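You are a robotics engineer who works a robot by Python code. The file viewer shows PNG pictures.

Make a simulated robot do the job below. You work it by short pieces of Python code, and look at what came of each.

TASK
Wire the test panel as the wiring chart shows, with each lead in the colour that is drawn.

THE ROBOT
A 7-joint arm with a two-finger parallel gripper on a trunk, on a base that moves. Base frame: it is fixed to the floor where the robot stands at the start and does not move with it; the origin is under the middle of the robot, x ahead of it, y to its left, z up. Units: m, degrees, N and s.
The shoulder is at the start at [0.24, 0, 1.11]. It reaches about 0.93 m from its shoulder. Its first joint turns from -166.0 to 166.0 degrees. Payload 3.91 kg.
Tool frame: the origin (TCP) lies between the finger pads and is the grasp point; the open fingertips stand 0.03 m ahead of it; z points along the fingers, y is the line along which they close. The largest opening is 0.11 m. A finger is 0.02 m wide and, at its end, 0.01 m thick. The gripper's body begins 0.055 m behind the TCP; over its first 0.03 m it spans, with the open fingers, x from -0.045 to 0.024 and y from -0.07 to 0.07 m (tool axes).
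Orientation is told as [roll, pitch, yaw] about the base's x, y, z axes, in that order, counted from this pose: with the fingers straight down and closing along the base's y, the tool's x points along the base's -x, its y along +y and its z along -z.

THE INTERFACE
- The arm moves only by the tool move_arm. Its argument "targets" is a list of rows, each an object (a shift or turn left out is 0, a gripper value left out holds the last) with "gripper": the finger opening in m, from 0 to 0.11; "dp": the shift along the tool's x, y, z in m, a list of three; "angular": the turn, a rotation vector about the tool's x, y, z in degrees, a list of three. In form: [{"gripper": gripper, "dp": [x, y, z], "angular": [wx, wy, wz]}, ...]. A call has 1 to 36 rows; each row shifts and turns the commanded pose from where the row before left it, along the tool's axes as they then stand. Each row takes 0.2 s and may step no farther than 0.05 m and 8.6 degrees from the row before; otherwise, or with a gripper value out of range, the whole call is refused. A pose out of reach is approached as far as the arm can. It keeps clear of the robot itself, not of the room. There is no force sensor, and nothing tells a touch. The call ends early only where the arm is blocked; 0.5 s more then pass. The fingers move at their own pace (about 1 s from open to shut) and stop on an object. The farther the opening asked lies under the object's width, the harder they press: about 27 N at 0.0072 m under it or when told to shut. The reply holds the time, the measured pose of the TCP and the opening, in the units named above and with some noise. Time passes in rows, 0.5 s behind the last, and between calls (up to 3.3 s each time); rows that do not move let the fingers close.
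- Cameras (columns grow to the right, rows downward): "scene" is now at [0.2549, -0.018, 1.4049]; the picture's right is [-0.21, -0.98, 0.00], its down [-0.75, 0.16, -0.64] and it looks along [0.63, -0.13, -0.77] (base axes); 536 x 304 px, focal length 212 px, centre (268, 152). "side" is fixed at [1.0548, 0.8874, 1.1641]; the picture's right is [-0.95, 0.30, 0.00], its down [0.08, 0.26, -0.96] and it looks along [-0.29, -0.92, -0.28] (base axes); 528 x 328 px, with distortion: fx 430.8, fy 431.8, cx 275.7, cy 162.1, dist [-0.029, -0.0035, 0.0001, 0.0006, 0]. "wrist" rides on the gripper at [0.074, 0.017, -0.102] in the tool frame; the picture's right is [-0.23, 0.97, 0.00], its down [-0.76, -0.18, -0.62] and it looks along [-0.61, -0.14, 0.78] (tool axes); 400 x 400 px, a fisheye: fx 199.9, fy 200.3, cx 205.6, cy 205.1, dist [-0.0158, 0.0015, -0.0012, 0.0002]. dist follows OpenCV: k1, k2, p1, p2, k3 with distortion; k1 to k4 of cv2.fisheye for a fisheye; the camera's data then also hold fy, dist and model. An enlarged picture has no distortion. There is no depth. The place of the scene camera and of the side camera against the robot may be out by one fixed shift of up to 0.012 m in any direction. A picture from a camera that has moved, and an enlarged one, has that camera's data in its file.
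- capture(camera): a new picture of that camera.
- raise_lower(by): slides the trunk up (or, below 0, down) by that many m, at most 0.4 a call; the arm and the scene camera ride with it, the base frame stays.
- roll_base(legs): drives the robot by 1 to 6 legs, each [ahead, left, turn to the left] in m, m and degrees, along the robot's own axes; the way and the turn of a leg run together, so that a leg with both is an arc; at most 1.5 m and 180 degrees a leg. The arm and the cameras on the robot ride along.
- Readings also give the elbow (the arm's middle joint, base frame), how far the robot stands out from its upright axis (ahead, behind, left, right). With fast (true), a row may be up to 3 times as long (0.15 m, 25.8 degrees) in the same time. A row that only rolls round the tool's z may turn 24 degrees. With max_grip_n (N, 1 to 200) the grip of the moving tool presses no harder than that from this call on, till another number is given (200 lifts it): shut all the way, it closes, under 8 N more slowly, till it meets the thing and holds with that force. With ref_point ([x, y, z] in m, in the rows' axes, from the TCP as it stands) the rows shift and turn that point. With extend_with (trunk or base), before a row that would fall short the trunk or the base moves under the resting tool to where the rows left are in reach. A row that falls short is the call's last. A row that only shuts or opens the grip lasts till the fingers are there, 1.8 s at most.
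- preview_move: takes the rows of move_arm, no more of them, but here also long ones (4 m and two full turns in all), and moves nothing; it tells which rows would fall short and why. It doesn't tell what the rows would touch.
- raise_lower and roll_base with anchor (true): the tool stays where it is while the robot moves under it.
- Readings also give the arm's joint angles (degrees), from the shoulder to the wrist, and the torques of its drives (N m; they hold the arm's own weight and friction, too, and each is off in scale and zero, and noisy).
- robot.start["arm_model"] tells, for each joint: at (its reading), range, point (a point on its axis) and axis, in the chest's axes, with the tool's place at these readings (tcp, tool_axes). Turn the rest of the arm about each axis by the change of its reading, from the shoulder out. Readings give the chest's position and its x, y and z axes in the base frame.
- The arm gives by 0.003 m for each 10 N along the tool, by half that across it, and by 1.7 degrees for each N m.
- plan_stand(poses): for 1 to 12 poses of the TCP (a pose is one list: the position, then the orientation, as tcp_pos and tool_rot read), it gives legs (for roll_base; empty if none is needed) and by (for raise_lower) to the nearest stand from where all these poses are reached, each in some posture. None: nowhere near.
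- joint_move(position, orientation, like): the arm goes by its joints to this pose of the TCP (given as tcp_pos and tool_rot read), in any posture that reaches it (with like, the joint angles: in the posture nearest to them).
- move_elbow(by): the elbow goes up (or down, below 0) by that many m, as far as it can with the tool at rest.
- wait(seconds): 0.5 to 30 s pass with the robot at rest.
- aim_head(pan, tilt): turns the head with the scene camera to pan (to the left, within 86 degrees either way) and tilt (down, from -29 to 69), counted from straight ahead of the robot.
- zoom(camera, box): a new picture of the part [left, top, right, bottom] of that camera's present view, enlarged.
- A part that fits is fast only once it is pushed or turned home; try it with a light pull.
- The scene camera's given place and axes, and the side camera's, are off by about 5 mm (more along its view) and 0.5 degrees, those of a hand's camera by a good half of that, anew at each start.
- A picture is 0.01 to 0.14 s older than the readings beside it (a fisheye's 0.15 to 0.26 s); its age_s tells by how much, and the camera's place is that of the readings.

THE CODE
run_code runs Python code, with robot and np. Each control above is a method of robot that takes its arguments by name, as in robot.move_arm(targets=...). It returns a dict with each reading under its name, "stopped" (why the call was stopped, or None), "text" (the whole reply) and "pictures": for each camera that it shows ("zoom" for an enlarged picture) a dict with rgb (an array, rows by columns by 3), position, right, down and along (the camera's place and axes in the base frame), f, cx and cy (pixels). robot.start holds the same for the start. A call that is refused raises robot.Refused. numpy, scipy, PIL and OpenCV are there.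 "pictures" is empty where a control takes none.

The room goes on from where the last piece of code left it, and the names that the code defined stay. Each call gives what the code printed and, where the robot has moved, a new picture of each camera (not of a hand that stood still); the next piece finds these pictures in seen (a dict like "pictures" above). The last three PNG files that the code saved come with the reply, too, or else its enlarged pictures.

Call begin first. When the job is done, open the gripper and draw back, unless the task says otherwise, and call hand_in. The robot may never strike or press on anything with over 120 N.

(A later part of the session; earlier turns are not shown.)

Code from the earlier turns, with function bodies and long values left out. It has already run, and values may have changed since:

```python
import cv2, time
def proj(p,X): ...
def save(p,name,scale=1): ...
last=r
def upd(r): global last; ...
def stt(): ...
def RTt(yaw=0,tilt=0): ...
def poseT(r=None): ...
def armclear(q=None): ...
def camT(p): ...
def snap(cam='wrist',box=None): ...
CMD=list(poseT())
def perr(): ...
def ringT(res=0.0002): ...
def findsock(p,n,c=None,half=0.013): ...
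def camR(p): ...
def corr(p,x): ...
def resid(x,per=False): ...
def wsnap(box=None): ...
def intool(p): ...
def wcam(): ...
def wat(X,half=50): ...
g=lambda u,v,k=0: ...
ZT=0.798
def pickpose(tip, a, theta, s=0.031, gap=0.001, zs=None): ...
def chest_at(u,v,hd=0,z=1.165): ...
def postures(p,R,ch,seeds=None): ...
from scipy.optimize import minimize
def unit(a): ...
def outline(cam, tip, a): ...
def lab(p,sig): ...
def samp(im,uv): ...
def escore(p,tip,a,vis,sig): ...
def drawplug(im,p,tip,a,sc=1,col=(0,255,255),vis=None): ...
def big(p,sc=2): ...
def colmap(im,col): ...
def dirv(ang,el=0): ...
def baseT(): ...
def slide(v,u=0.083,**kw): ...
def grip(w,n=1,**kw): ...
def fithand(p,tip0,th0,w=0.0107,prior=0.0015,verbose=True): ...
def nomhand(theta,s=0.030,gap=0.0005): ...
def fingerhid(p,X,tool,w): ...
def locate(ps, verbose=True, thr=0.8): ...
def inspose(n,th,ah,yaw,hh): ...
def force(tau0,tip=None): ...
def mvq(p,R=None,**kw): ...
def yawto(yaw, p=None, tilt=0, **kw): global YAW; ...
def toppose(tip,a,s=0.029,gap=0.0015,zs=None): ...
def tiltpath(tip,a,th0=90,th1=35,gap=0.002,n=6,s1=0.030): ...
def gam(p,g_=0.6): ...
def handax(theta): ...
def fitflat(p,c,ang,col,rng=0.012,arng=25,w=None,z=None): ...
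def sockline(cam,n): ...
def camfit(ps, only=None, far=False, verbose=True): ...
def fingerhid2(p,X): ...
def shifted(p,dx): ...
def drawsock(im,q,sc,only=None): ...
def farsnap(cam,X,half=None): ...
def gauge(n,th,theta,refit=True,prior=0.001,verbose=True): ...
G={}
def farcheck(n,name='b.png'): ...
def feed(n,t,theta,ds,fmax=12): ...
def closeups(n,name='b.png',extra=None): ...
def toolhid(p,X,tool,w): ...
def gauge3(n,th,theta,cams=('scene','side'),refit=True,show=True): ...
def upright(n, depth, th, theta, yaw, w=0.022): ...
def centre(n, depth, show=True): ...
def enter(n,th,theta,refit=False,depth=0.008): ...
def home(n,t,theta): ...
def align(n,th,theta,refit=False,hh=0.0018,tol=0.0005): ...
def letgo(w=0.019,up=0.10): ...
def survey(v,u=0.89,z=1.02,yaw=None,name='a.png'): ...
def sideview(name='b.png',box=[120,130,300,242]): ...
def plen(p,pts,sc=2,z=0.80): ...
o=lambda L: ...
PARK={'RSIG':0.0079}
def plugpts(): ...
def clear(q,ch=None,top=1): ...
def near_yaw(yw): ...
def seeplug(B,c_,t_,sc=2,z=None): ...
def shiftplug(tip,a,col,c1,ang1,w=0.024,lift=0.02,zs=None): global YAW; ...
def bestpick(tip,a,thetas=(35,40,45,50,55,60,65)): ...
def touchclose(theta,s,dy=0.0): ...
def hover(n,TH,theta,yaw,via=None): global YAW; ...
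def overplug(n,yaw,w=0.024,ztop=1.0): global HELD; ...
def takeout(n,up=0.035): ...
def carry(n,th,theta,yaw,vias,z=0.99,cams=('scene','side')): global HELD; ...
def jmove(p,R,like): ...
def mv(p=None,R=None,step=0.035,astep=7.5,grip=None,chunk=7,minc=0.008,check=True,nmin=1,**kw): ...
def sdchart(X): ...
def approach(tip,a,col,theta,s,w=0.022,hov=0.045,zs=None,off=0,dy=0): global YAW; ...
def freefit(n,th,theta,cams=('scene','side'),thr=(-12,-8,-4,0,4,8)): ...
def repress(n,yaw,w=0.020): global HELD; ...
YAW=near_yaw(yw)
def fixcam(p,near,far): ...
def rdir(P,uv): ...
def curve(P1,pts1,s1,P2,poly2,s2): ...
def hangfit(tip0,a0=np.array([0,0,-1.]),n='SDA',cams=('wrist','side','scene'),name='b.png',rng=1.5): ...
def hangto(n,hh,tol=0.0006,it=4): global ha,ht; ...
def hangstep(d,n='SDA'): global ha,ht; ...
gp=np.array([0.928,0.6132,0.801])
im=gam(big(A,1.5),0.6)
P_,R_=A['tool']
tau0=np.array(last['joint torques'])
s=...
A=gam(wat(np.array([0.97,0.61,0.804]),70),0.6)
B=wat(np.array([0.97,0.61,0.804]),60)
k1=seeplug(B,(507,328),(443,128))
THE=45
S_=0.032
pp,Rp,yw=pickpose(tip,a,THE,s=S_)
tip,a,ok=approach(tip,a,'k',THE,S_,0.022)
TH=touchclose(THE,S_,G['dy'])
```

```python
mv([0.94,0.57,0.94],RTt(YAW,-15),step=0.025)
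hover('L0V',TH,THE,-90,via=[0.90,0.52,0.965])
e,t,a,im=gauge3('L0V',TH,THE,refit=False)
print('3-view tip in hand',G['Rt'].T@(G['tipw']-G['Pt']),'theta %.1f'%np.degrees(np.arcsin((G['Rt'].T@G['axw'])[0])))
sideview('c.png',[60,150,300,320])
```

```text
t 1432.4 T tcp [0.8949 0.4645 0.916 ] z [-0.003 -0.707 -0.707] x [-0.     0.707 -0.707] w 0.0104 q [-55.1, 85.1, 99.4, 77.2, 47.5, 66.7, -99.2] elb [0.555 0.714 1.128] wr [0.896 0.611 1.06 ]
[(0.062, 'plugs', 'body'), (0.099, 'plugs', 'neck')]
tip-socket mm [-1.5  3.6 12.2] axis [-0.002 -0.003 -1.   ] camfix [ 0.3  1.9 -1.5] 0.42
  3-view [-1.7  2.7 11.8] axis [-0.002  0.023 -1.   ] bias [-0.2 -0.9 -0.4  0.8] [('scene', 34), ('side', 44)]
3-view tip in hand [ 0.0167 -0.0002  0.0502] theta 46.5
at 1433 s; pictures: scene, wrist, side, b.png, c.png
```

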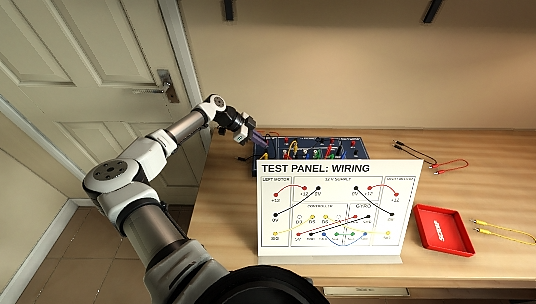

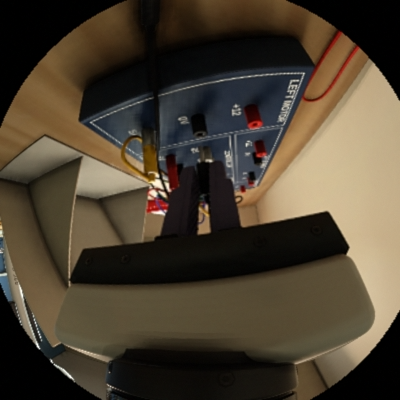

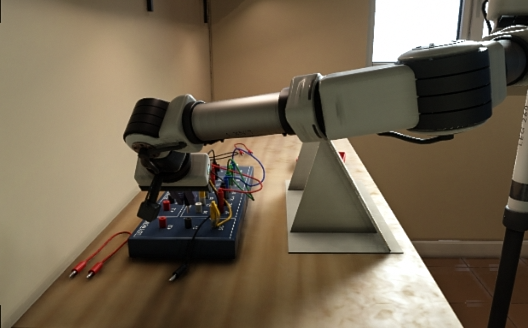

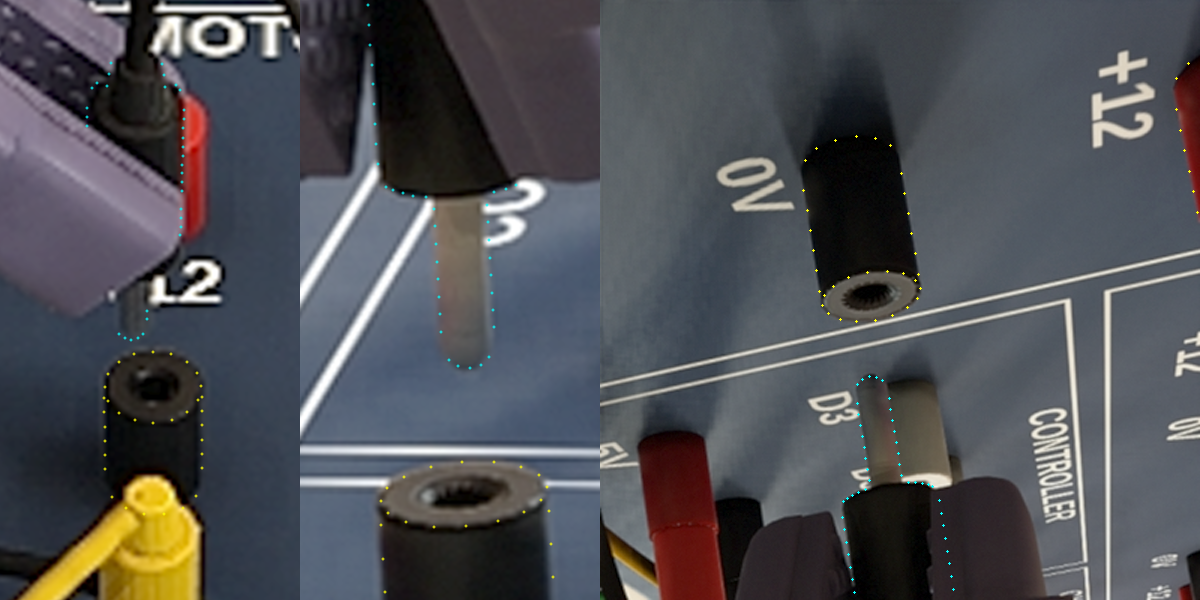

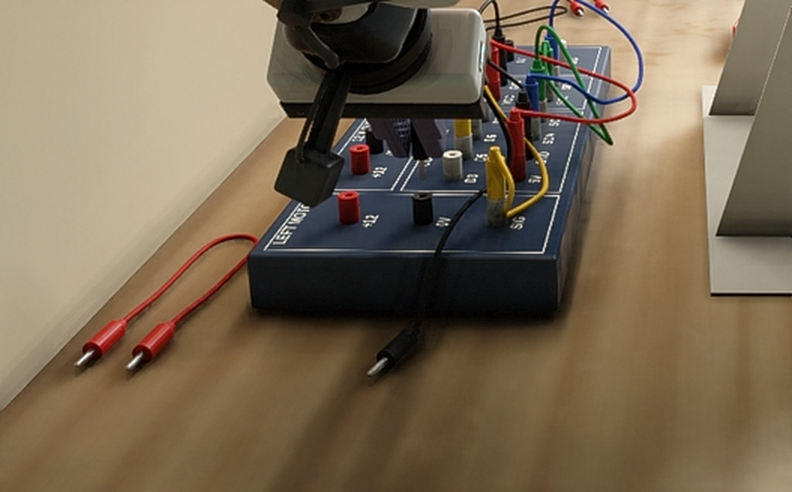

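```python
TH=np.array([0.0168,0,0.05]); t,e=enter('L0V',TH,THE); e=home('L0V',t,THE)
letgo(0.024,0.10)
yawto(-115,[0.875,0.52,0.99],tilt=0); upd(robot.wait(seconds=0.5))
B=wat(np.array([0.89,0.50,0.82]),65); save(gam(big(B,2),0.65),'b.png'); sideview('c.png',[110,160,270,300])
```

```text
tip-socket mm [-1.5  3.  12.1] axis [-0.002 -0.003 -1.   ] camfix [ 0.3  2.  -1.4] 0.43
tip-socket mm [1.2 1.  1.2] axis [-0.002 -0.002 -1.   ] camfix [ 1.4  2.6 -2.1] 0.44
tip-socket mm [-0.6  0.3  2.2] axis [-0.002 -0.002 -1.   ] camfix [ 1.2  1.1 -1.2] 0.44
tip-socket mm [0.5 0.5 1.3] axis [-0.001 -0.    -1.   ] camfix [-0.2  2.4 -1.5] 0.44
tip-socket mm [-0.  -1.2  1.5] axis [-0.002 -0.002 -1.   ] camfix [ 0.4  3.  -0.6] 0.44
tip-socket mm [-0.4  0.5  1.6] axis [-0.002 -0.003 -1.   ] camfix [-0.5  0.8 -1.8] 0.44
enter  1:[ 1. -0.  1.] 3:[2. 1. 3.] 5:[2. 2. 2.]
tip-socket mm [ 0.2  0.7 -3.9] axis [ 0.001 -0.001 -1.   ] camfix [ 0.4  2.5 -1.9] 0.45
tip-socket mm [ 0.2  0.7 -8. ] axis [ 0.001 -0.003 -1.   ] camfix [ 0.1  1.9 -1.4] 0.44
home  11:2 13:5 15:7 17:9 19:7 21:7 23:11 25:13 27:16
tip-socket mm [  0.2   0.5 -15.5] axis [ 0.006 -0.019 -1.   ] camfix [ 0.2  2.1 -0.7] 0.49
tip-socket mm [  0.1   0.6 -15.5] axis [ 0.001  0.002 -1.   ] camfix [-0.7  1.8 -2. ] 0.50
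light pull -1.8 N, moved 0.0 mm
tip-socket mm [  0.2   0.5 -15.5] axis [-0.001 -0.002 -1.   ] camfix [-0.1  1.1 -1.7] 0.50
0.0242
at 1460 s; pictures: scene, wrist, side, a.png, b.png, c.png
```

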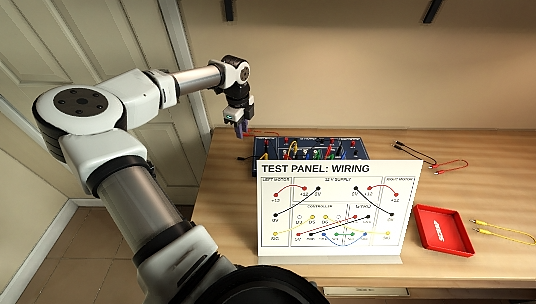

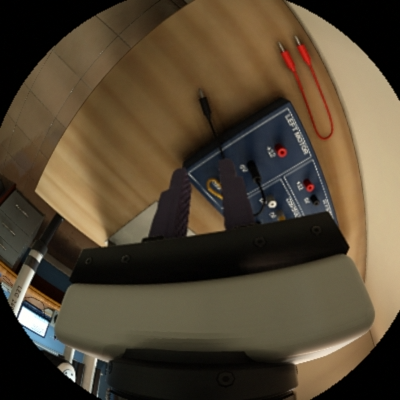

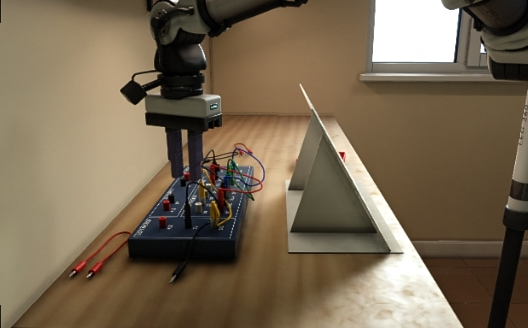

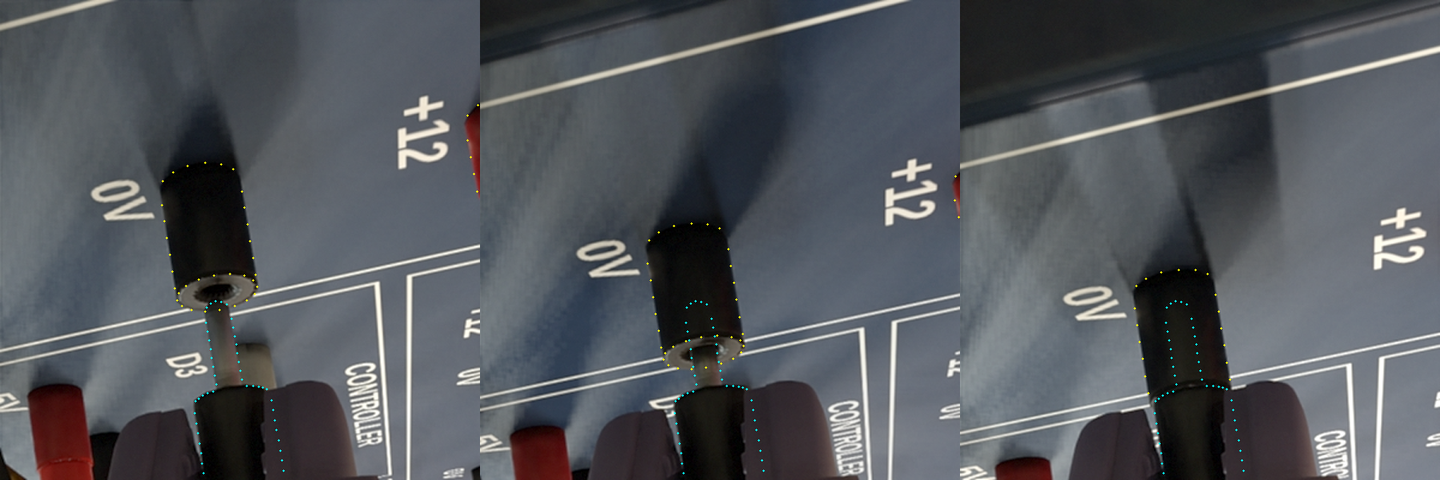

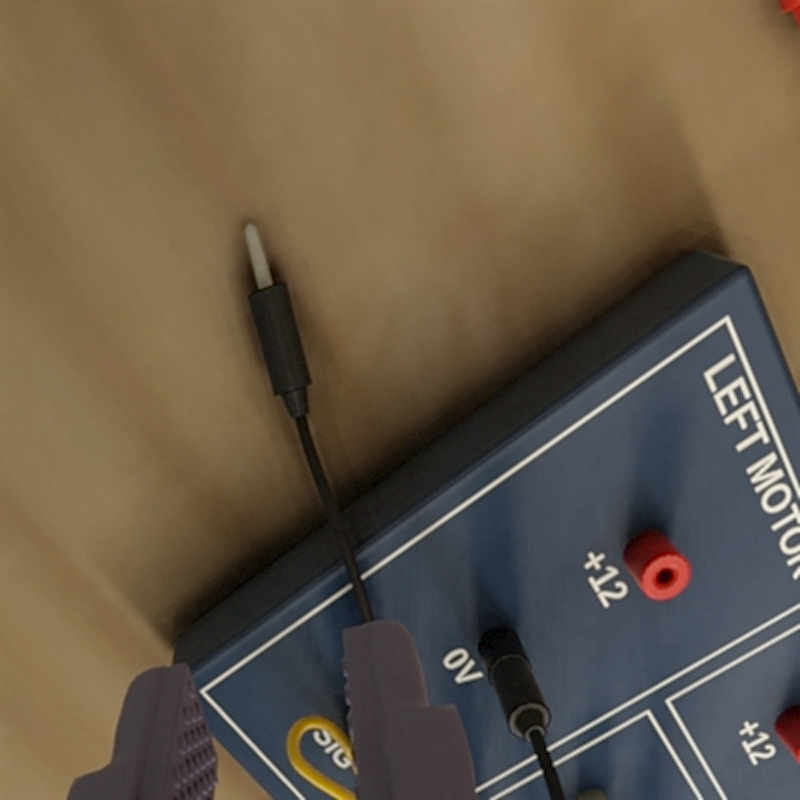

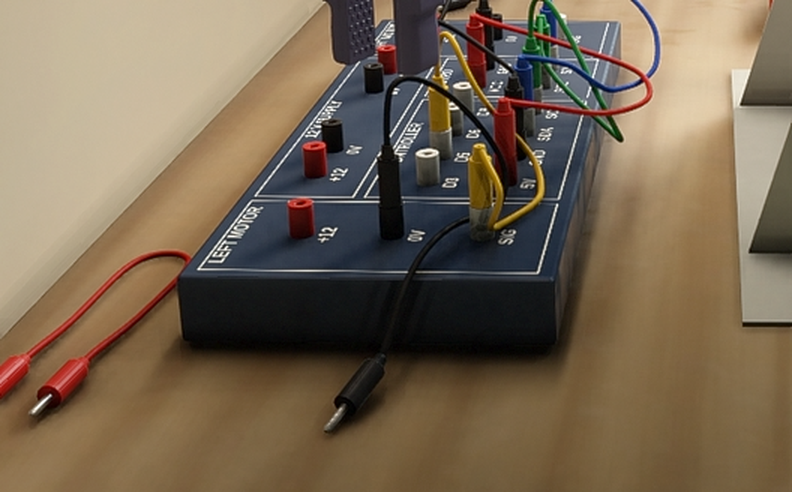

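```python
tip,a=seeplug(B,(280,338),(250,224),z=0.806); bestpick(tip,a,(60,65,70))
Sc=fixcam(snap('side',[140,230,230,300]),['L12'],True) if False else None
```

```text
plug at [0.8931 0.5434 0.806 ] heading 68
60 -112 (-0.002, 'plugs', 'neck') err 0.000 lim 0 [ -24.  113.  147.   92.   91.   54. -132.]
65 -112 (0.011, 'plugs', 'neck') err 0.000 lim 0 [ -25.  114.  147.   91.   85.   50. -126.]
70 -112 (0.018, 'plugs', 'body') err 0.000 lim 0 [ -27.  114.  147.   89.   78.   47. -119.]
at 1460 s; pictures: none, as the robot has not moved
```

```python
tip,a=shiftplug(tip,a,'k',[0.905,0.578],72,w=0.022,lift=0.006); sideview('c.png',[110,160,270,320]); bestpick(tip,a,(55,60,65))
```

```text
pose err mm [-5.2  3.9 -0.5] deg [-0.28  0.11  0.09]
fitflat edge 0.33 tip [0.901  0.5706 0.804 ] ang 67.6
w 0.0109
fitflat edge 0.38 tip [0.9107 0.6    0.804 ] ang 70.0
55 -110 (0.002, 'plugs', 'neck') err 0.000 lim 0 [ -25.  111.  147.   90.   95.   58. -135.]
60 -110 (0.017, 'panel', 'body') err 0.000 lim 0 [ -26.  112.  147.   89.   90.   53. -129.]
65 -110 (0.023, 'panel', 'body') err 0.000 lim 0 [ -27.  113.  147.   88.   84.   50. -123.]
at 1471 s; pictures: scene, wrist, side, a.png, c.png
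```

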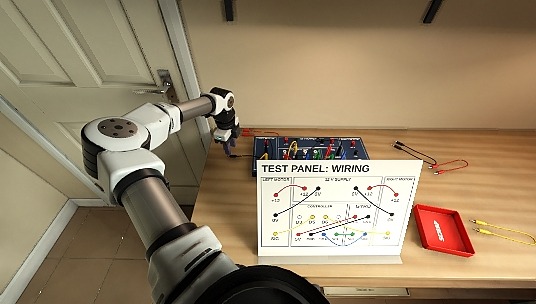

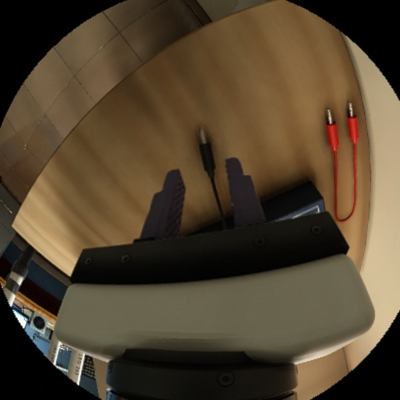

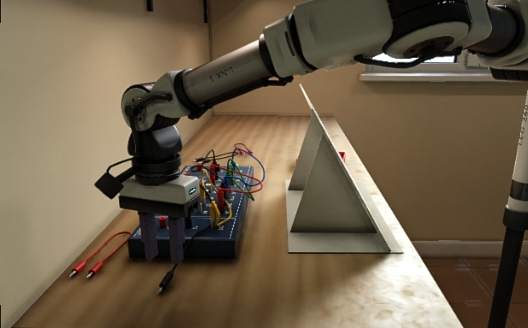

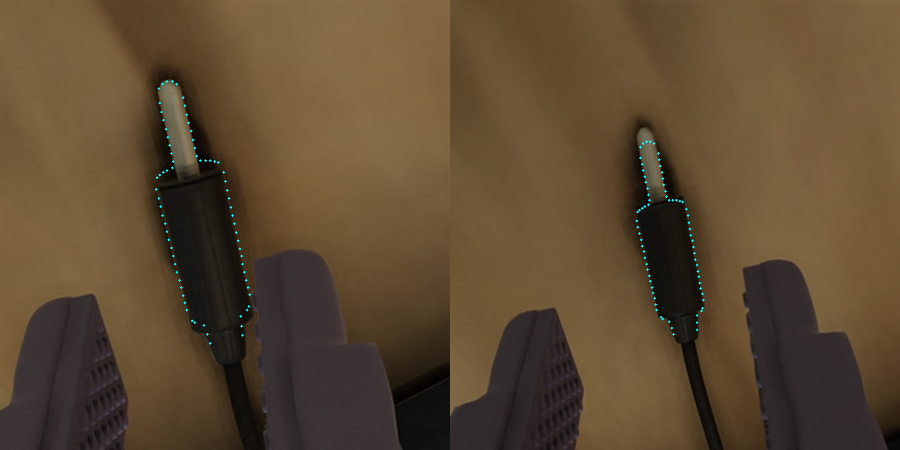

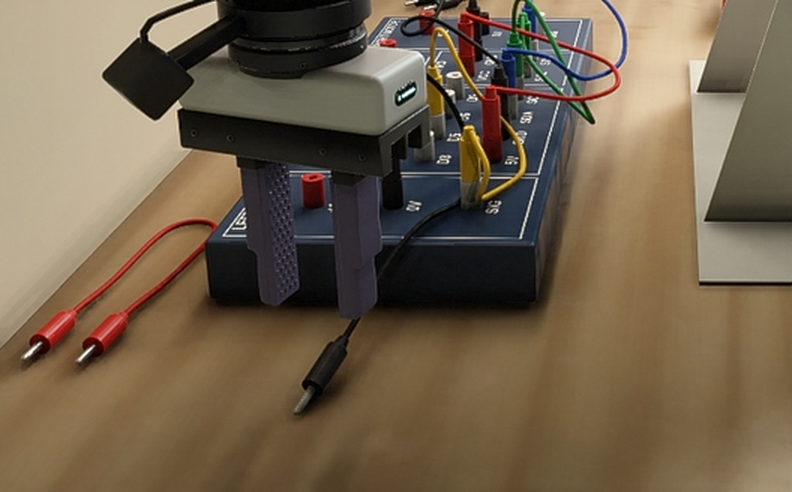

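```python
def tiltfit(tip,a,col=None,name='a.png'):
    # plug resting on its pin: fit place, heading and tilt in wrist view, height from the bench
    A=wat(tip-0.025*a,40); ang=np.degrees(np.arctan2(a[1],a[0])); best=None
    def f(x):
        el=max(x[3]*2,0); aa=dirv(ang+2*x[2])*np.cos(np.radians(el))-[0,0,np.sin(np.radians(el))]
        zt=max(ZT+0.002*np.cos(np.radians(el))-0.002*np.sin(np.radians(el)), ZT+0.006*np.cos(np.radians(el))-0.016*np.sin(np.radians(el)))
        return np.array([tip[0]+x[0]*1e-3,tip[1]+x[1]*1e-3,zt]),aa
    P,_,K=outline(A['position'],tip,a); vis=~fingerhid(A,P,A['tool'],last['width'])
    for el in (0,3,6,9,12):
        for s_ in (-2,0,2,4):
            x=np.r_[a[:2]*s_,0,el]
            for sig in (3,1.2):
                o=minimize(lambda x:-escore(A,*f(x),vis,sig),x,method='Nelder-Mead',options=dict(initial_simplex=x+np.vstack([np.zeros(4),np.eye(4)*0.25*sig]),xatol=0.05,fatol=2e-4)); x=o.x
            if best is None or o.fun<best[0]: best=(o.fun,x)
    t,aa=f(best[1]); print('tiltfit %.2f'%-best[0],t,'heading %.1f tilt %.1f'%(ang+2*best[1][2],max(2*best[1][3],0)))
    G['tim']=gam(drawplug(big(A,1.3),A,t,aa,1.3),0.65); save(G['tim'],name); return t,aa
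t3,a3=tiltfit(tip,a)
S1=snap('side',[150,250,200,305]); save(gam(drawplug(big(S1,1.5),shifted(S1,np.array([0.0012,0.001,0.011])),t3,a3,1.5),0.7),'b.png')
```

```text
tiltfit 0.40 [0.9108 0.6014 0.7994] heading 71.3 tilt 16.2
at 1471 s; pictures: a.png, b.png
```

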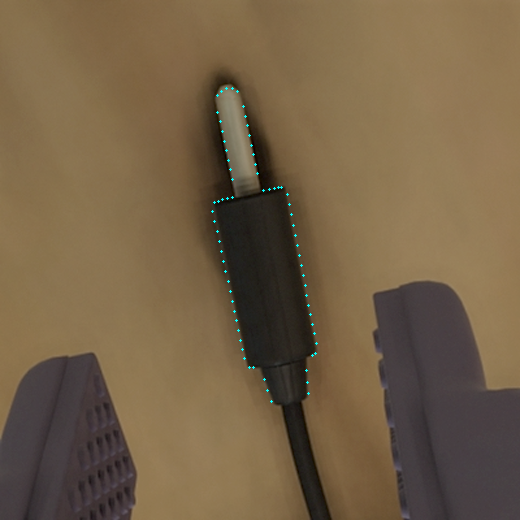

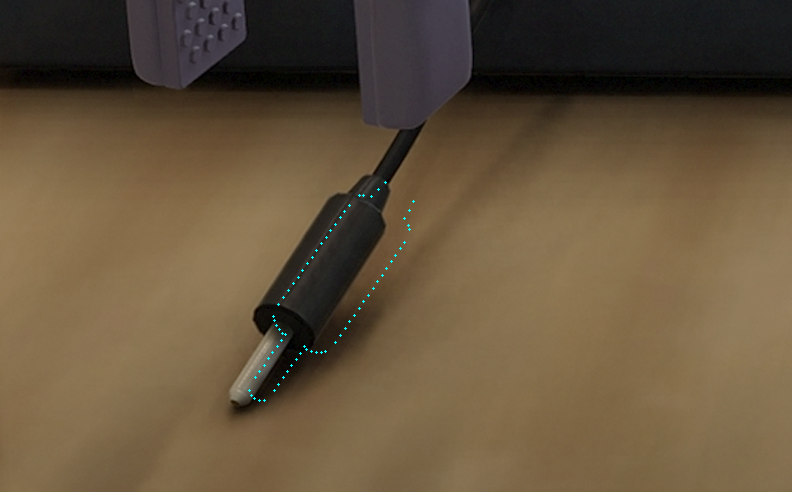

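```python
def tiltpick(t3,a3,TH_=70,s=0.034,w=0.022):
    global YAW
    pp,Rp,yw=pickpose(t3,a3,TH_,s=s); YAW=near_yaw(yw); mv(pp+[0,0,0.04],Rp,grip=w,minc=0.004); ims=[]
    for hh in (0.013,0.002):
        upd(robot.wait(seconds=0.5)); t3,a3=tiltfit(t3,a3); ims.append(G['tim']); pp,Rp,_=pickpose(t3,a3,TH_,s=s)
        mv(pp+[0,0,hh],Rp,step=0.012,minc=0.003)
    upd(robot.wait(seconds=0.5)); t3,a3=tiltfit(t3,a3); ims.append(G['tim']); save(np.hstack(ims),'a.png',0.8)
    P_,R_=poseT(); th=R_.T@(t3-P_); ah=R_.T@a3; print('in hand',th,'theta %.1f'%np.degrees(np.arctan2(ah[0],ah[2])))
    dy=(th-0.03*ah)[1]
    if abs(dy)>0.001: mvq(CMD[0]+CMD[1][:,1]*dy)
    theta=np.degrees(np.arctan2(ah[0],ah[2])); th[1]=0
    print('w',grip(0.0),grip(0.0)); assert 0.009<last['width']<0.013
    mv(CMD[0]+[0,0,0.05],step=0.02,minc=0.0); upd(robot.wait(seconds=0.5))
    A=wsnap([165,110,245,190]); t2,a2,im=fithand(A,th,theta,prior=0.0012); save(gam(im,0.7),'c.png',0.7)
    return t2*[1,0,1],np.degrees(np.arctan2(a2[0],a2[2]))
TH,THE=tiltpick(t3,a3); print(TH,THE)
```

```text
tiltfit 0.35 [0.9125 0.6019 0.7993] heading 71.9 tilt 18.0
tiltfit 0.38 [0.9127 0.6041 0.8   ] heading 70.9 tilt 13.8
tiltfit 0.40 [0.9119 0.603  0.7998] heading 70.9 tilt 14.5
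in hand [0.0177 0.     0.0411] theta 55.9
w 0.0102 0.0102
fithand 0.368 [ 0.91  0.32 -0.93 -0.12 -0.19] tip [ 0.0181 -0.0003  0.0421] theta 54.1
[ 0.0181 -0.      0.0421] 54.09201765636054
at 1477 s; pictures: scene, wrist, side, a.png, c.png
```

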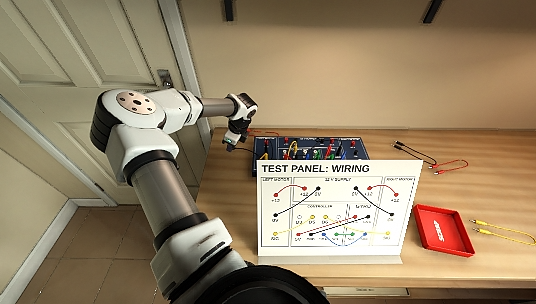

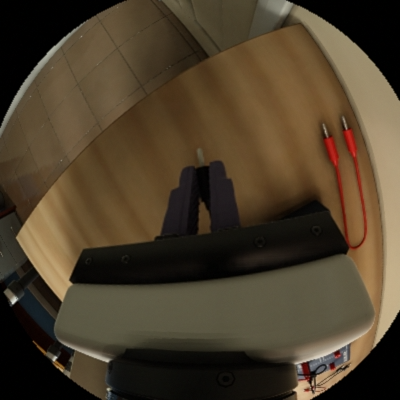

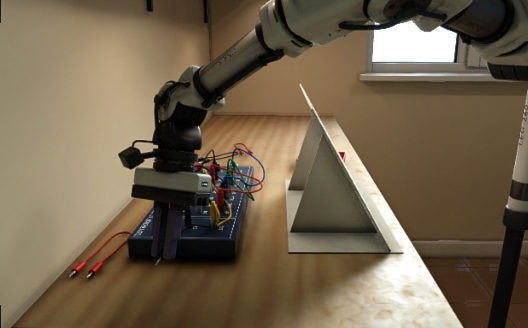

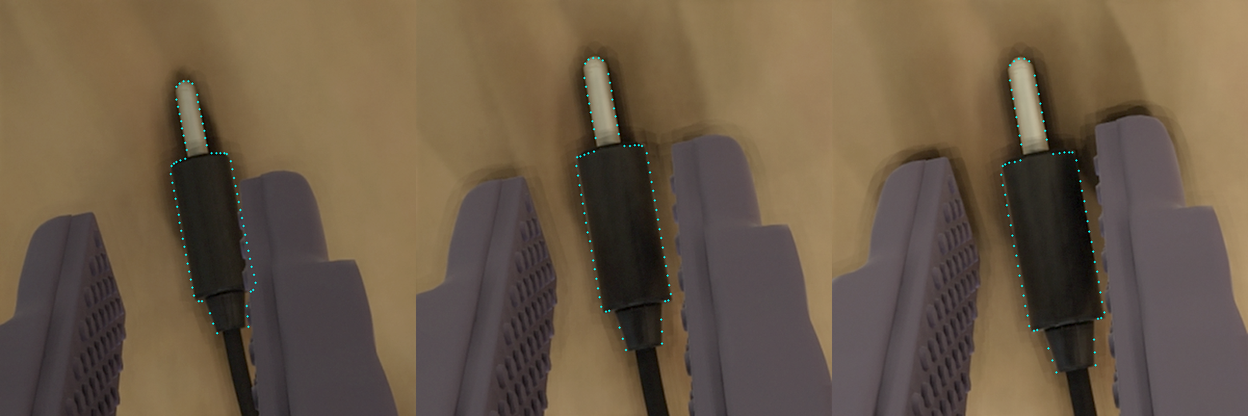

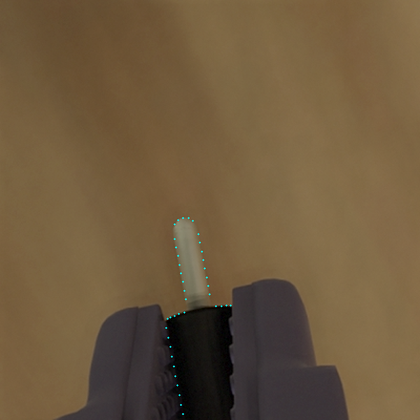

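```python
THE=55
mv([0.895,0.55,0.96],RTt(YAW,-10),step=0.025)
hover('L12',TH,THE,-90,via=[0.91,0.52,1.01])
e,t,a,im=gauge3('L12',TH,THE,refit=False)
print('3-view tip in hand',G['Rt'].T@(G['tipw']-G['Pt']),'theta %.1f'%np.degrees(np.arcsin((G['Rt'].T@G['axw'])[0])))
save(gam(snap('scene',[220,100,340,180]),0.7),'c.png',1.5)
```

```text
t 1483.5 T tcp [0.9443 0.4647 0.9077] z [-0.003 -0.821 -0.571] x [-0.     0.571 -0.821] w 0.0101 q [-46.4, 77.8, 93.0, 57.0, 42.3, 75.4, -89.1] elb [0.588 0.669 1.085] wr [0.944 0.634 1.024]
[(0.061, 'plugs', 'body'), (0.071, 'wall', 'body')]
tip-socket mm [-1.   3.2 11.6] axis [-0.001 -0.007 -1.   ] camfix [-0.3  1.6 -1.5] 0.44
  3-view [-1.2  3.2 11.9] axis [-0.001 -0.044 -0.999] bias [-0.2 -0.   0.3 -1. ] [('scene', 29), ('side', 28)]
3-view tip in hand [ 0.0179 -0.0002  0.042 ] theta 52.9
at 1484 s; pictures: scene, wrist, side, b.png, c.png
```

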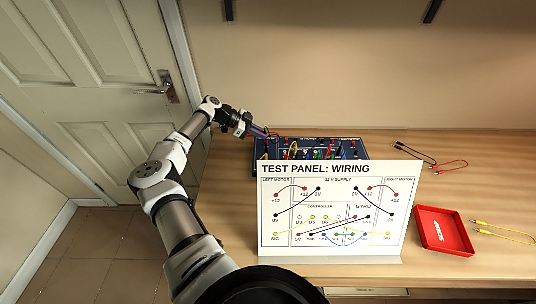

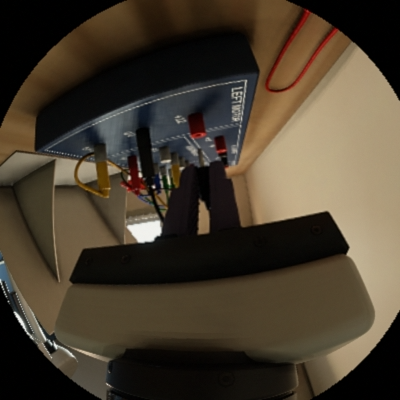

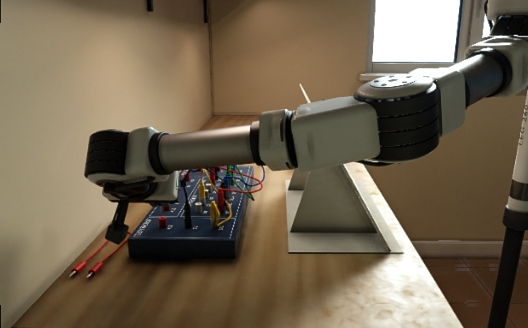

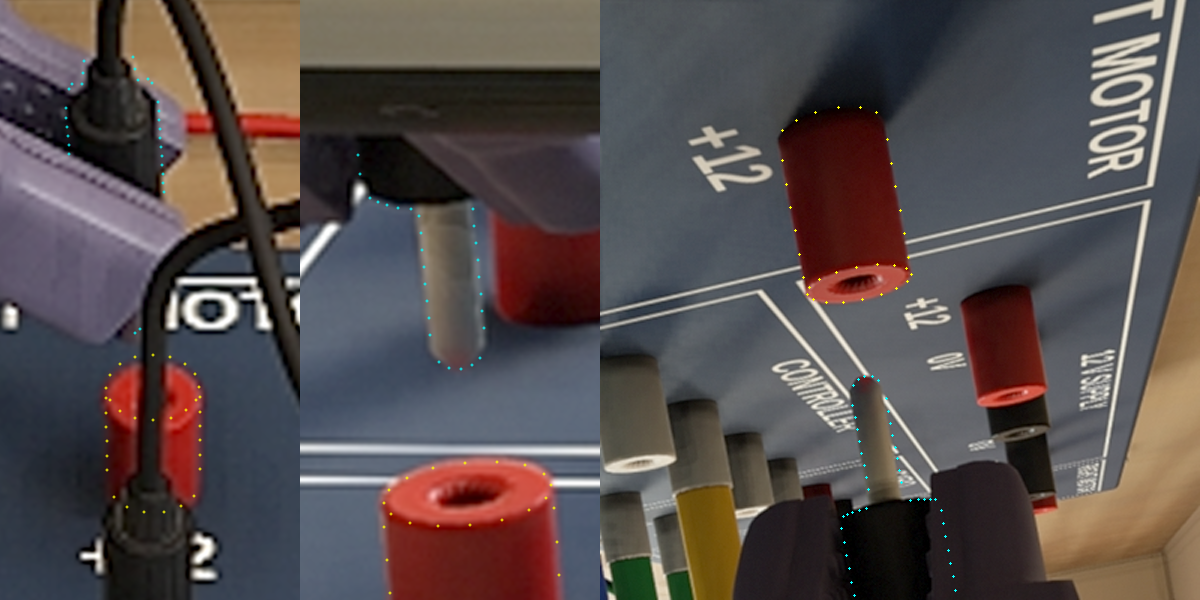

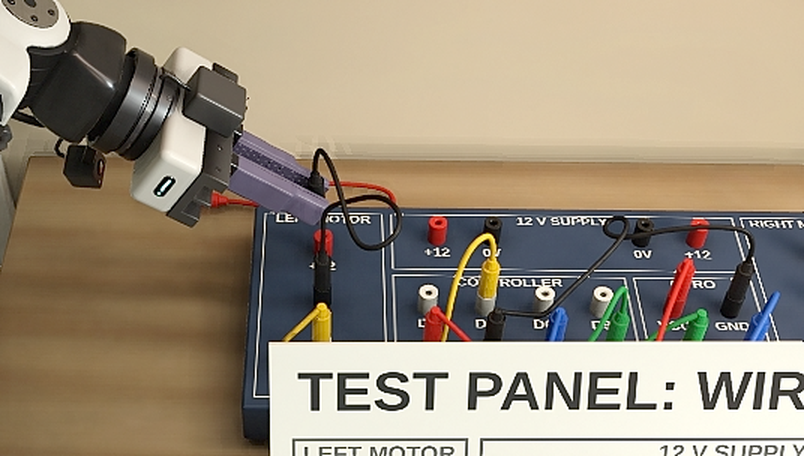

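```python
THE=54; TH=np.array([0.018,0,0.042]); t,e=enter('L12',TH,THE); PARK['L12']=-e[2]; print(PARK)
letgo(0.023,0.11)
yawto(-150,[0.86,0.38,1.04]); upd(robot.wait(seconds=0.5))
B=wat(np.array([0.90,0.39,0.89]),60); save(gam(big(B,2),0.7),'b.png'); save(gam(snap('side',[140,150,260,245]),0.7),'c.png',1.5)
```

```text
tip-socket mm [-0.9  3.2 12. ] axis [-0.001 -0.025 -1.   ] camfix [-0.2  1.5 -1.3] 0.44
tip-socket mm [-0.5  0.7  1.7] axis [-0.003 -0.025 -1.   ] camfix [-0.8  1.3 -2.3] 0.44
tip-socket mm [ 0.6 -0.   1.6] axis [-0.002 -0.023 -1.   ] camfix [ 0.9  1.  -2.3] 0.45
tip-socket mm [1.9 0.2 1.5] axis [-0.    -0.025 -1.   ] camfix [ 0.2  1.4 -3. ] 0.44
tip-socket mm [-1.3  1.2  1. ] axis [-0.002 -0.024 -1.   ] camfix [ 0.2  1.  -1.7] 0.45
tip-socket mm [-0.6  0.6  2. ] axis [-0.002 -0.024 -1.   ] camfix [ 1.4  1.6 -2.7] 0.45
tip-socket mm [0.3 0.6 1. ] axis [-0.003 -0.023 -1.   ] camfix [ 0.   0.3 -2.2] 0.45
enter  1:[-0.  0.  1.] 3:[0. 0. 0.] 5:[-1.  2.  2.]
tip-socket mm [ 0.2  0.5 -3.9] axis [-0.001 -0.024 -1.   ] camfix [ 0.3  1.6 -2.5] 0.46
tip-socket mm [ 0.2  0.5 -6.7] axis [-0.001 -0.023 -1.   ] camfix [-0.   1.2 -1.6] 0.46
tip-socket mm [ 0.2  0.2 -8.4] axis [-0.001 -0.025 -1.   ] camfix [ 0.5  2.2 -2.7] 0.45
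{'L12': np.float64(0.008386010765582763)}
0.0236
at 1508 s; pictures: scene, wrist, side, a.png, b.png, c.png
```

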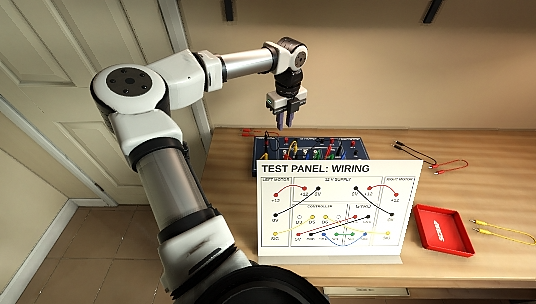

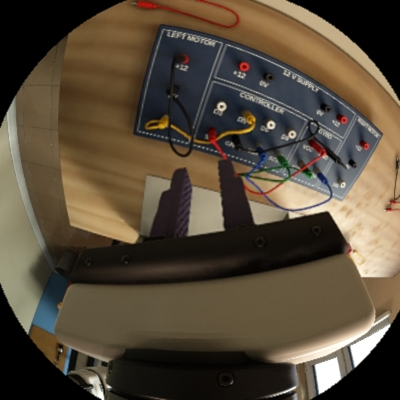

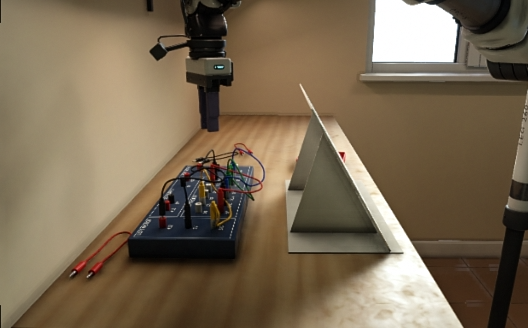

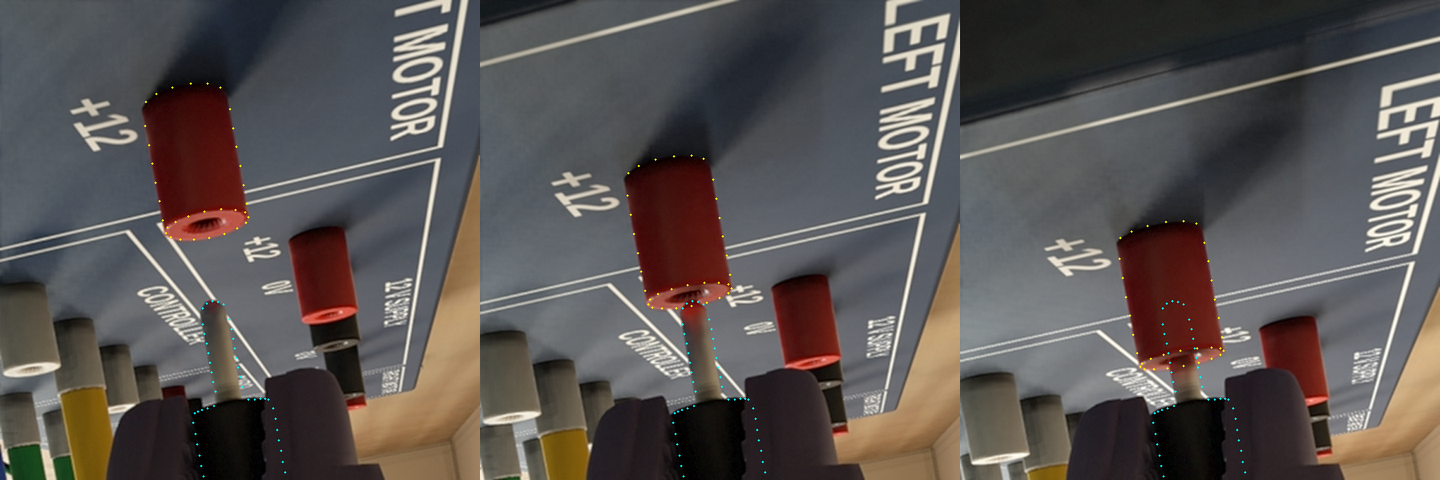

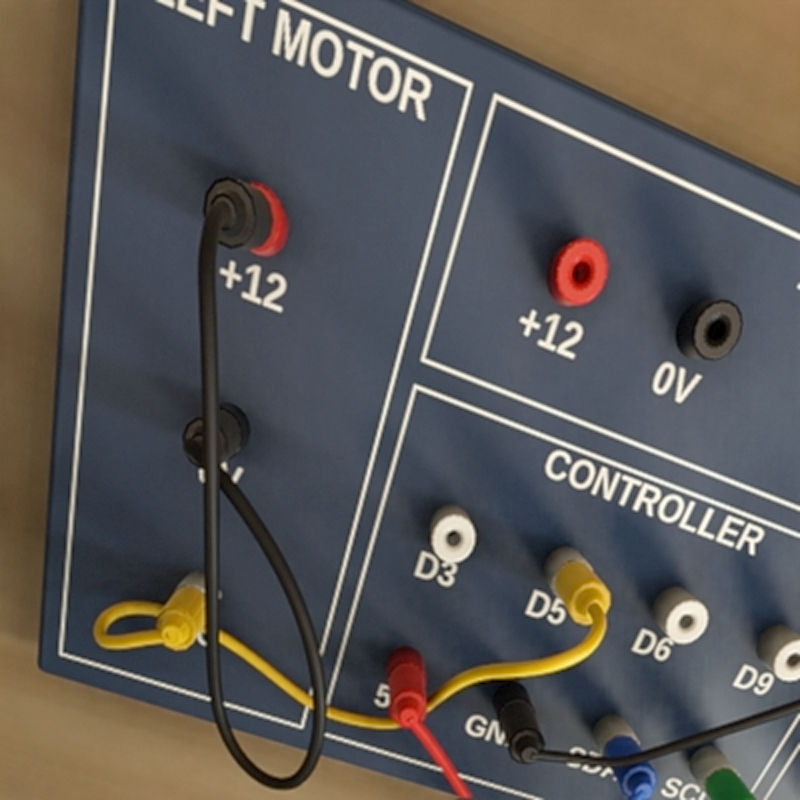

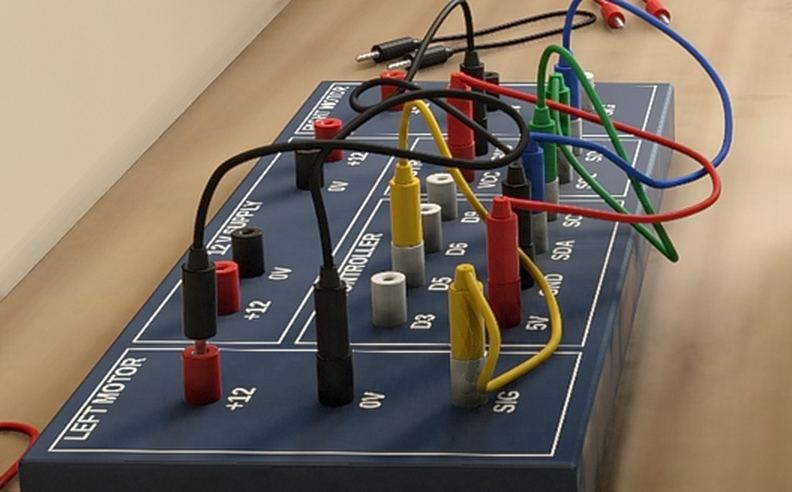

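```python
overplug('L12',-160); stt(); print(clear(last['joint angles'],top=2))
th,THE=takeout('L12'); HELD=None
mv([0.94,0.44,0.985],step=0.025); ims=[]
for yw,p_ in ((-185,[0.935,0.38,1.0]),(-220,[0.945,0.33,0.995]),(-250,[0.957,0.317,0.975]),(-250,[0.958,0.317,0.94])):
    yawto(yw,p_,step=0.02); upd(robot.wait(seconds=0.5)); ims.append(gam(snap('side',[140,125,260,235]),0.7)[:,90:440])
save(np.hstack(ims),'a.png',1.1); stt(); save(gam(snap('scene',[250,105,350,175]),0.7),'b.png',1.4)
```

```text
tip-socket mm [-2.1  3.9 23.2] axis [-0.001 -0.    -1.   ] camfix [ 0.5 -0.1 -1.2] 0.41
tip-socket mm [ 0.1 -1.  -9.4] axis [ 0.    -0.002 -1.   ] camfix [ 0.3 -1.2 -1.9] 0.42
tip-socket mm [ 0.1 -0.9 -9.1] axis [ 0.    -0.002 -1.   ] camfix [ 0.2 -1.2 -1.6] 0.42
tip-socket mm [ 0.   0.5 -7.6] axis [ 0.    -0.001 -1.   ] camfix [-0.1 -0.7 -1.4] 0.42
t 1514.8 T tcp [0.9447 0.4402 0.9005] z [ 0.001 -0.002 -1.   ] x [0.939 0.344 0.   ] w 0.0236 q [-34.1, 95.2, 106.6, 71.3, 79.4, 76.0, -55.4] elb [0.637 0.616 1.186] wr [0.945 0.441 1.106]
[(0.028, 'plugs', 'body'), (0.037, 'wall', 'cam')]
0.0111 0.0111
tip-socket mm [ 0.9 -0.  -8.7] axis [-0.002  0.002 -1.   ] camfix [ 1.3 -0.3 -1.3] 0.44
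pull  [ 1. -1. -3.] [ 1. -2.  0.] [ 1. -2. -0.] [ 2. -2. -1.] [ 1. -2. -0.]
fithand 0.267 [-2.87 -0.3   1.23 -0.05  0.08] tip [0.0002 0.     0.0508] theta 2.5
from socket [-0.0008  0.      0.0537] -> tip [-0.0005  0.      0.0522] theta 2.5
t 1528.8 T tcp [0.9579 0.3202 0.9414] z [ 0.004 -0.002 -1.   ] x [ 0.34  -0.94   0.003] w 0.0111 q [-20.9, 94.3, 99.9, 64.2, 81.8, 82.8, 27.3] elb [0.67  0.536 1.186] wr [0.957 0.321 1.146]
at 1529 s; pictures: scene, wrist, side, c.png, a.png, b.png
```

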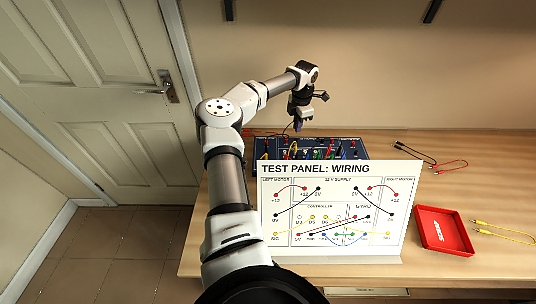

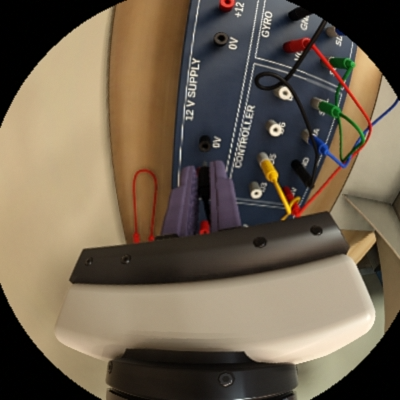

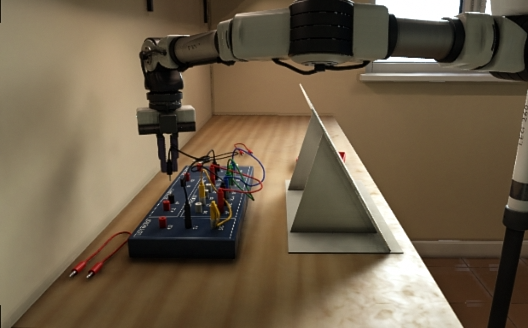

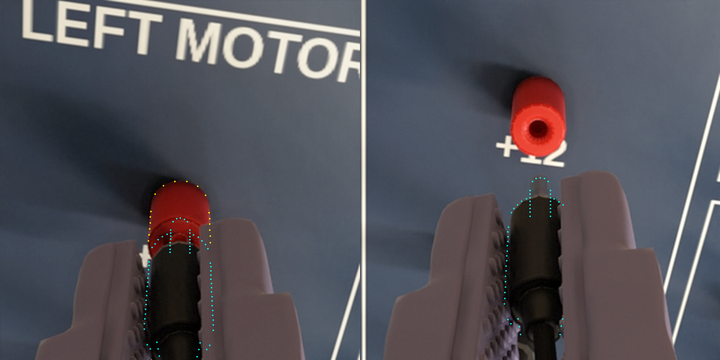

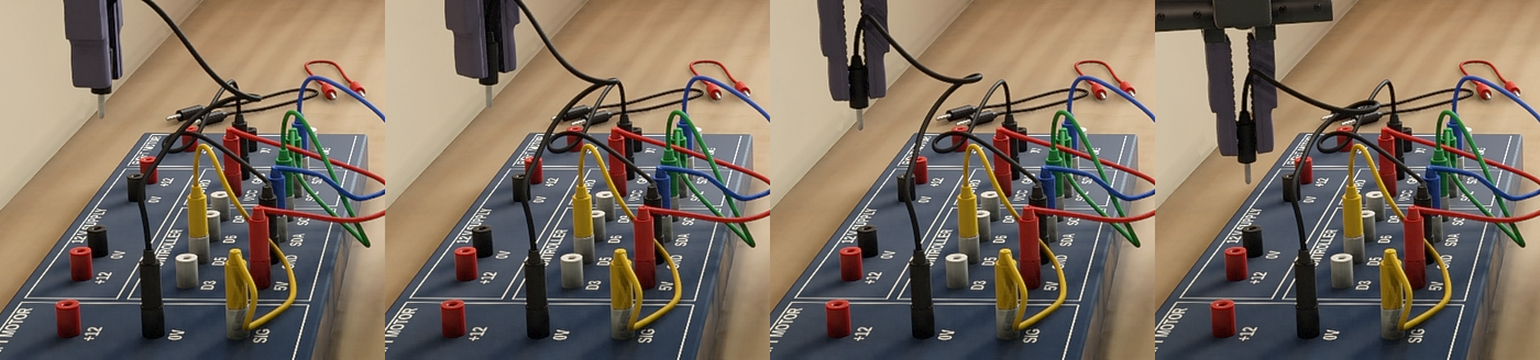

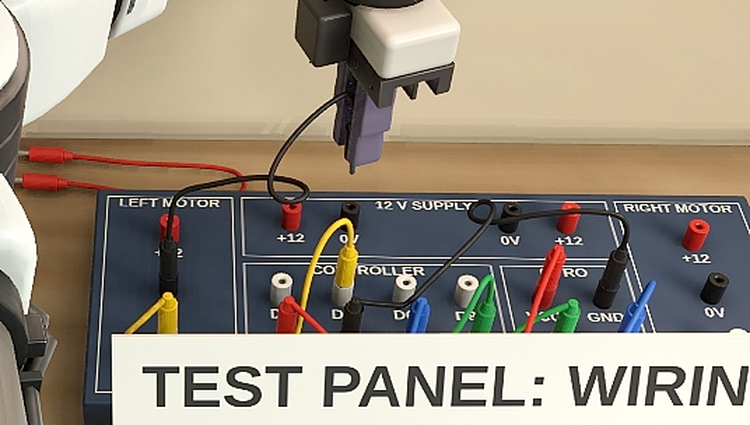

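```python
th=np.array([-0.0005,0,0.0522]); THE=2.0
carry('S0L',th,THE,-240,[],z=0.94)
```

```text
t 1531.8 T tcp [0.9575 0.319  0.9212] z [-0.016  0.027 -1.   ] x [ 0.5   -0.866 -0.031] w 0.0111 q [-9.6, 109.6, 136.0, 61.6, 47.5, 65.7, 26.3] elb [0.666 0.475 1.262] wr [0.961 0.312 1.125]
[(0.051, 'plugs', 'body'), (0.053, 'wall', 'body')]
tip-socket mm [-0.4  1.6 12.7] axis [ 0.002 -0.002 -1.   ] camfix [-0.1 -0.5 -0.3] 0.44
  3-view [-0.8  2.4 10.7] axis [-0.005  0.01  -1.   ] bias [-0.4  0.8 -1.9 -0.4] [('scene', 40), ('side', 56)]
3-view tip in hand [-0.0013 -0.0001  0.0542] theta 1.2
at 1532 s; pictures: scene, wrist, side, b.png
```

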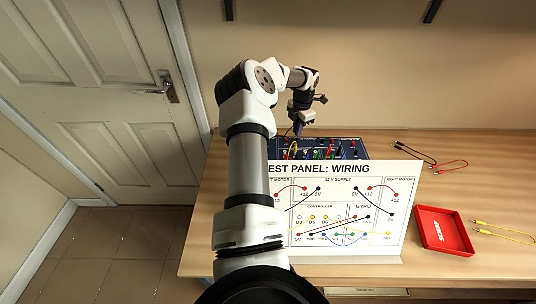

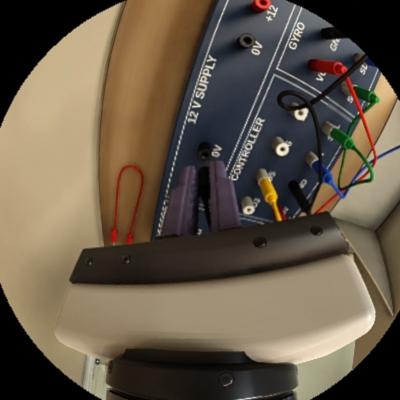

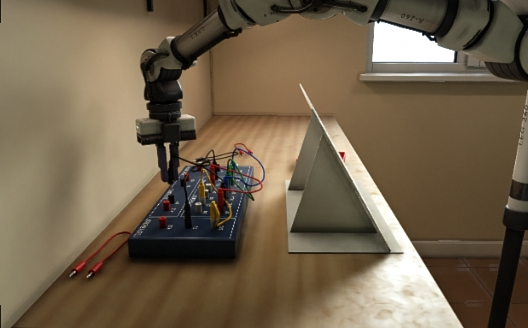

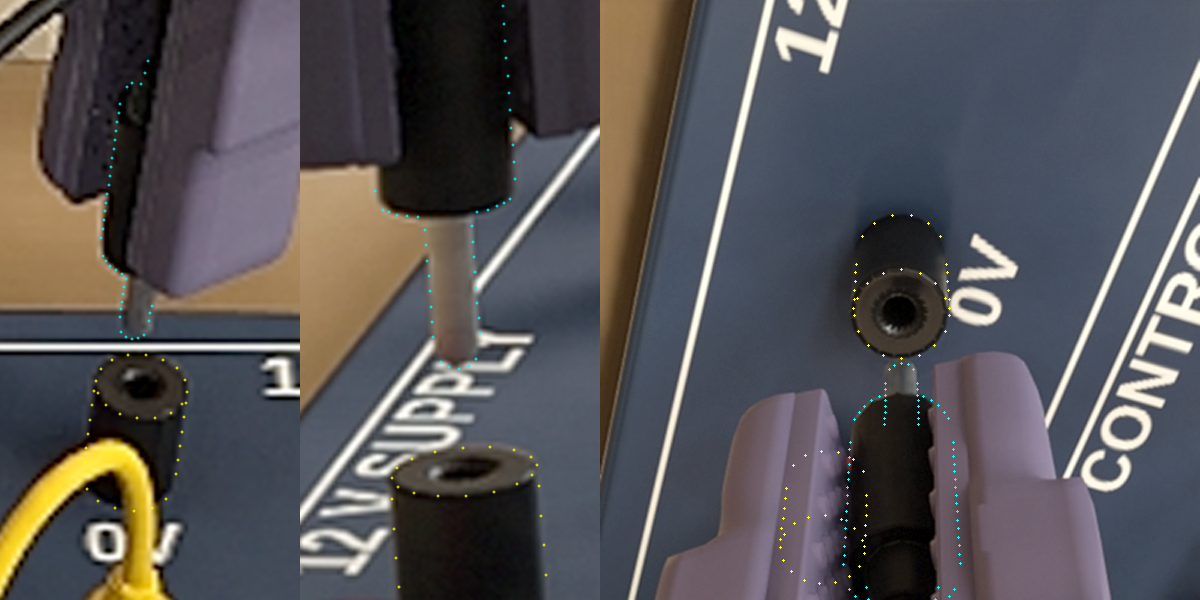

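```python
th=np.array([-0.0011,0,0.0538]); THE=1.5
t,e=enter('S0L',th,THE); e=home('S0L',t,THE)
letgo(0.024,0.11); upd(robot.wait(seconds=0.5))
save(gam(big(snap('side',[140,140,260,245]),1.5),0.7),'c.png')
yawto(-150,[0.88,0.38,1.03]); upd(robot.wait(seconds=0.5))
B=wat(np.array([0.94,0.40,0.86]),85); save(gam(big(B,2),0.7),'b.png')
```

```text
tip-socket mm [-0.8  2.1 11.1] axis [-0.003  0.006 -1.   ] camfix [-0.2 -0.6 -0.4] 0.44
tip-socket mm [1.1 1.5 2.5] axis [-0.002  0.004 -1.   ] camfix [ 0.3 -1.2 -1.3] 0.42
tip-socket mm [-1.2 -1.3  2.1] axis [-0.001  0.005 -1.   ] camfix [ 0.5 -0.8 -0.6] 0.43
tip-socket mm [-0.2 -0.1  1.7] axis [-0.002  0.003 -1.   ] camfix [ 0.9 -0.9  0.5] 0.43
enter  1:[-0.  0. -0.] 3:[1. 2. 1.] 5:[1. 2. 2.]
tip-socket mm [-0.1  0.3 -4.2] axis [-0.     0.004 -1.   ] camfix [ 0.6 -1.3 -0.7] 0.42
tip-socket mm [-0.1  0.4 -7. ] axis [-0.001  0.007 -1.   ] camfix [ 0.5  0.  -1.7] 0.43
home  11:3 13:6 15:8 17:10 19:8 21:10 23:11 25:15
tip-socket mm [ -0.    0.1 -15.5] axis [-0.     0.009 -1.   ] camfix [ 0.8 -0.5 -0.4] 0.43
tip-socket mm [ -0.    0.1 -15.6] axis [-0.002  0.008 -1.   ] camfix [ 0.8 -0.5 -0.5] 0.43
light pull -1.7 N, moved -0.1 mm
tip-socket mm [ -0.    0.1 -15.6] axis [-0.002  0.009 -1.   ] camfix [ 0.8 -0.5 -0.5] 0.43
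0.0248
at 1557 s; pictures: scene, wrist, side, a.png, c.png, b.png
```

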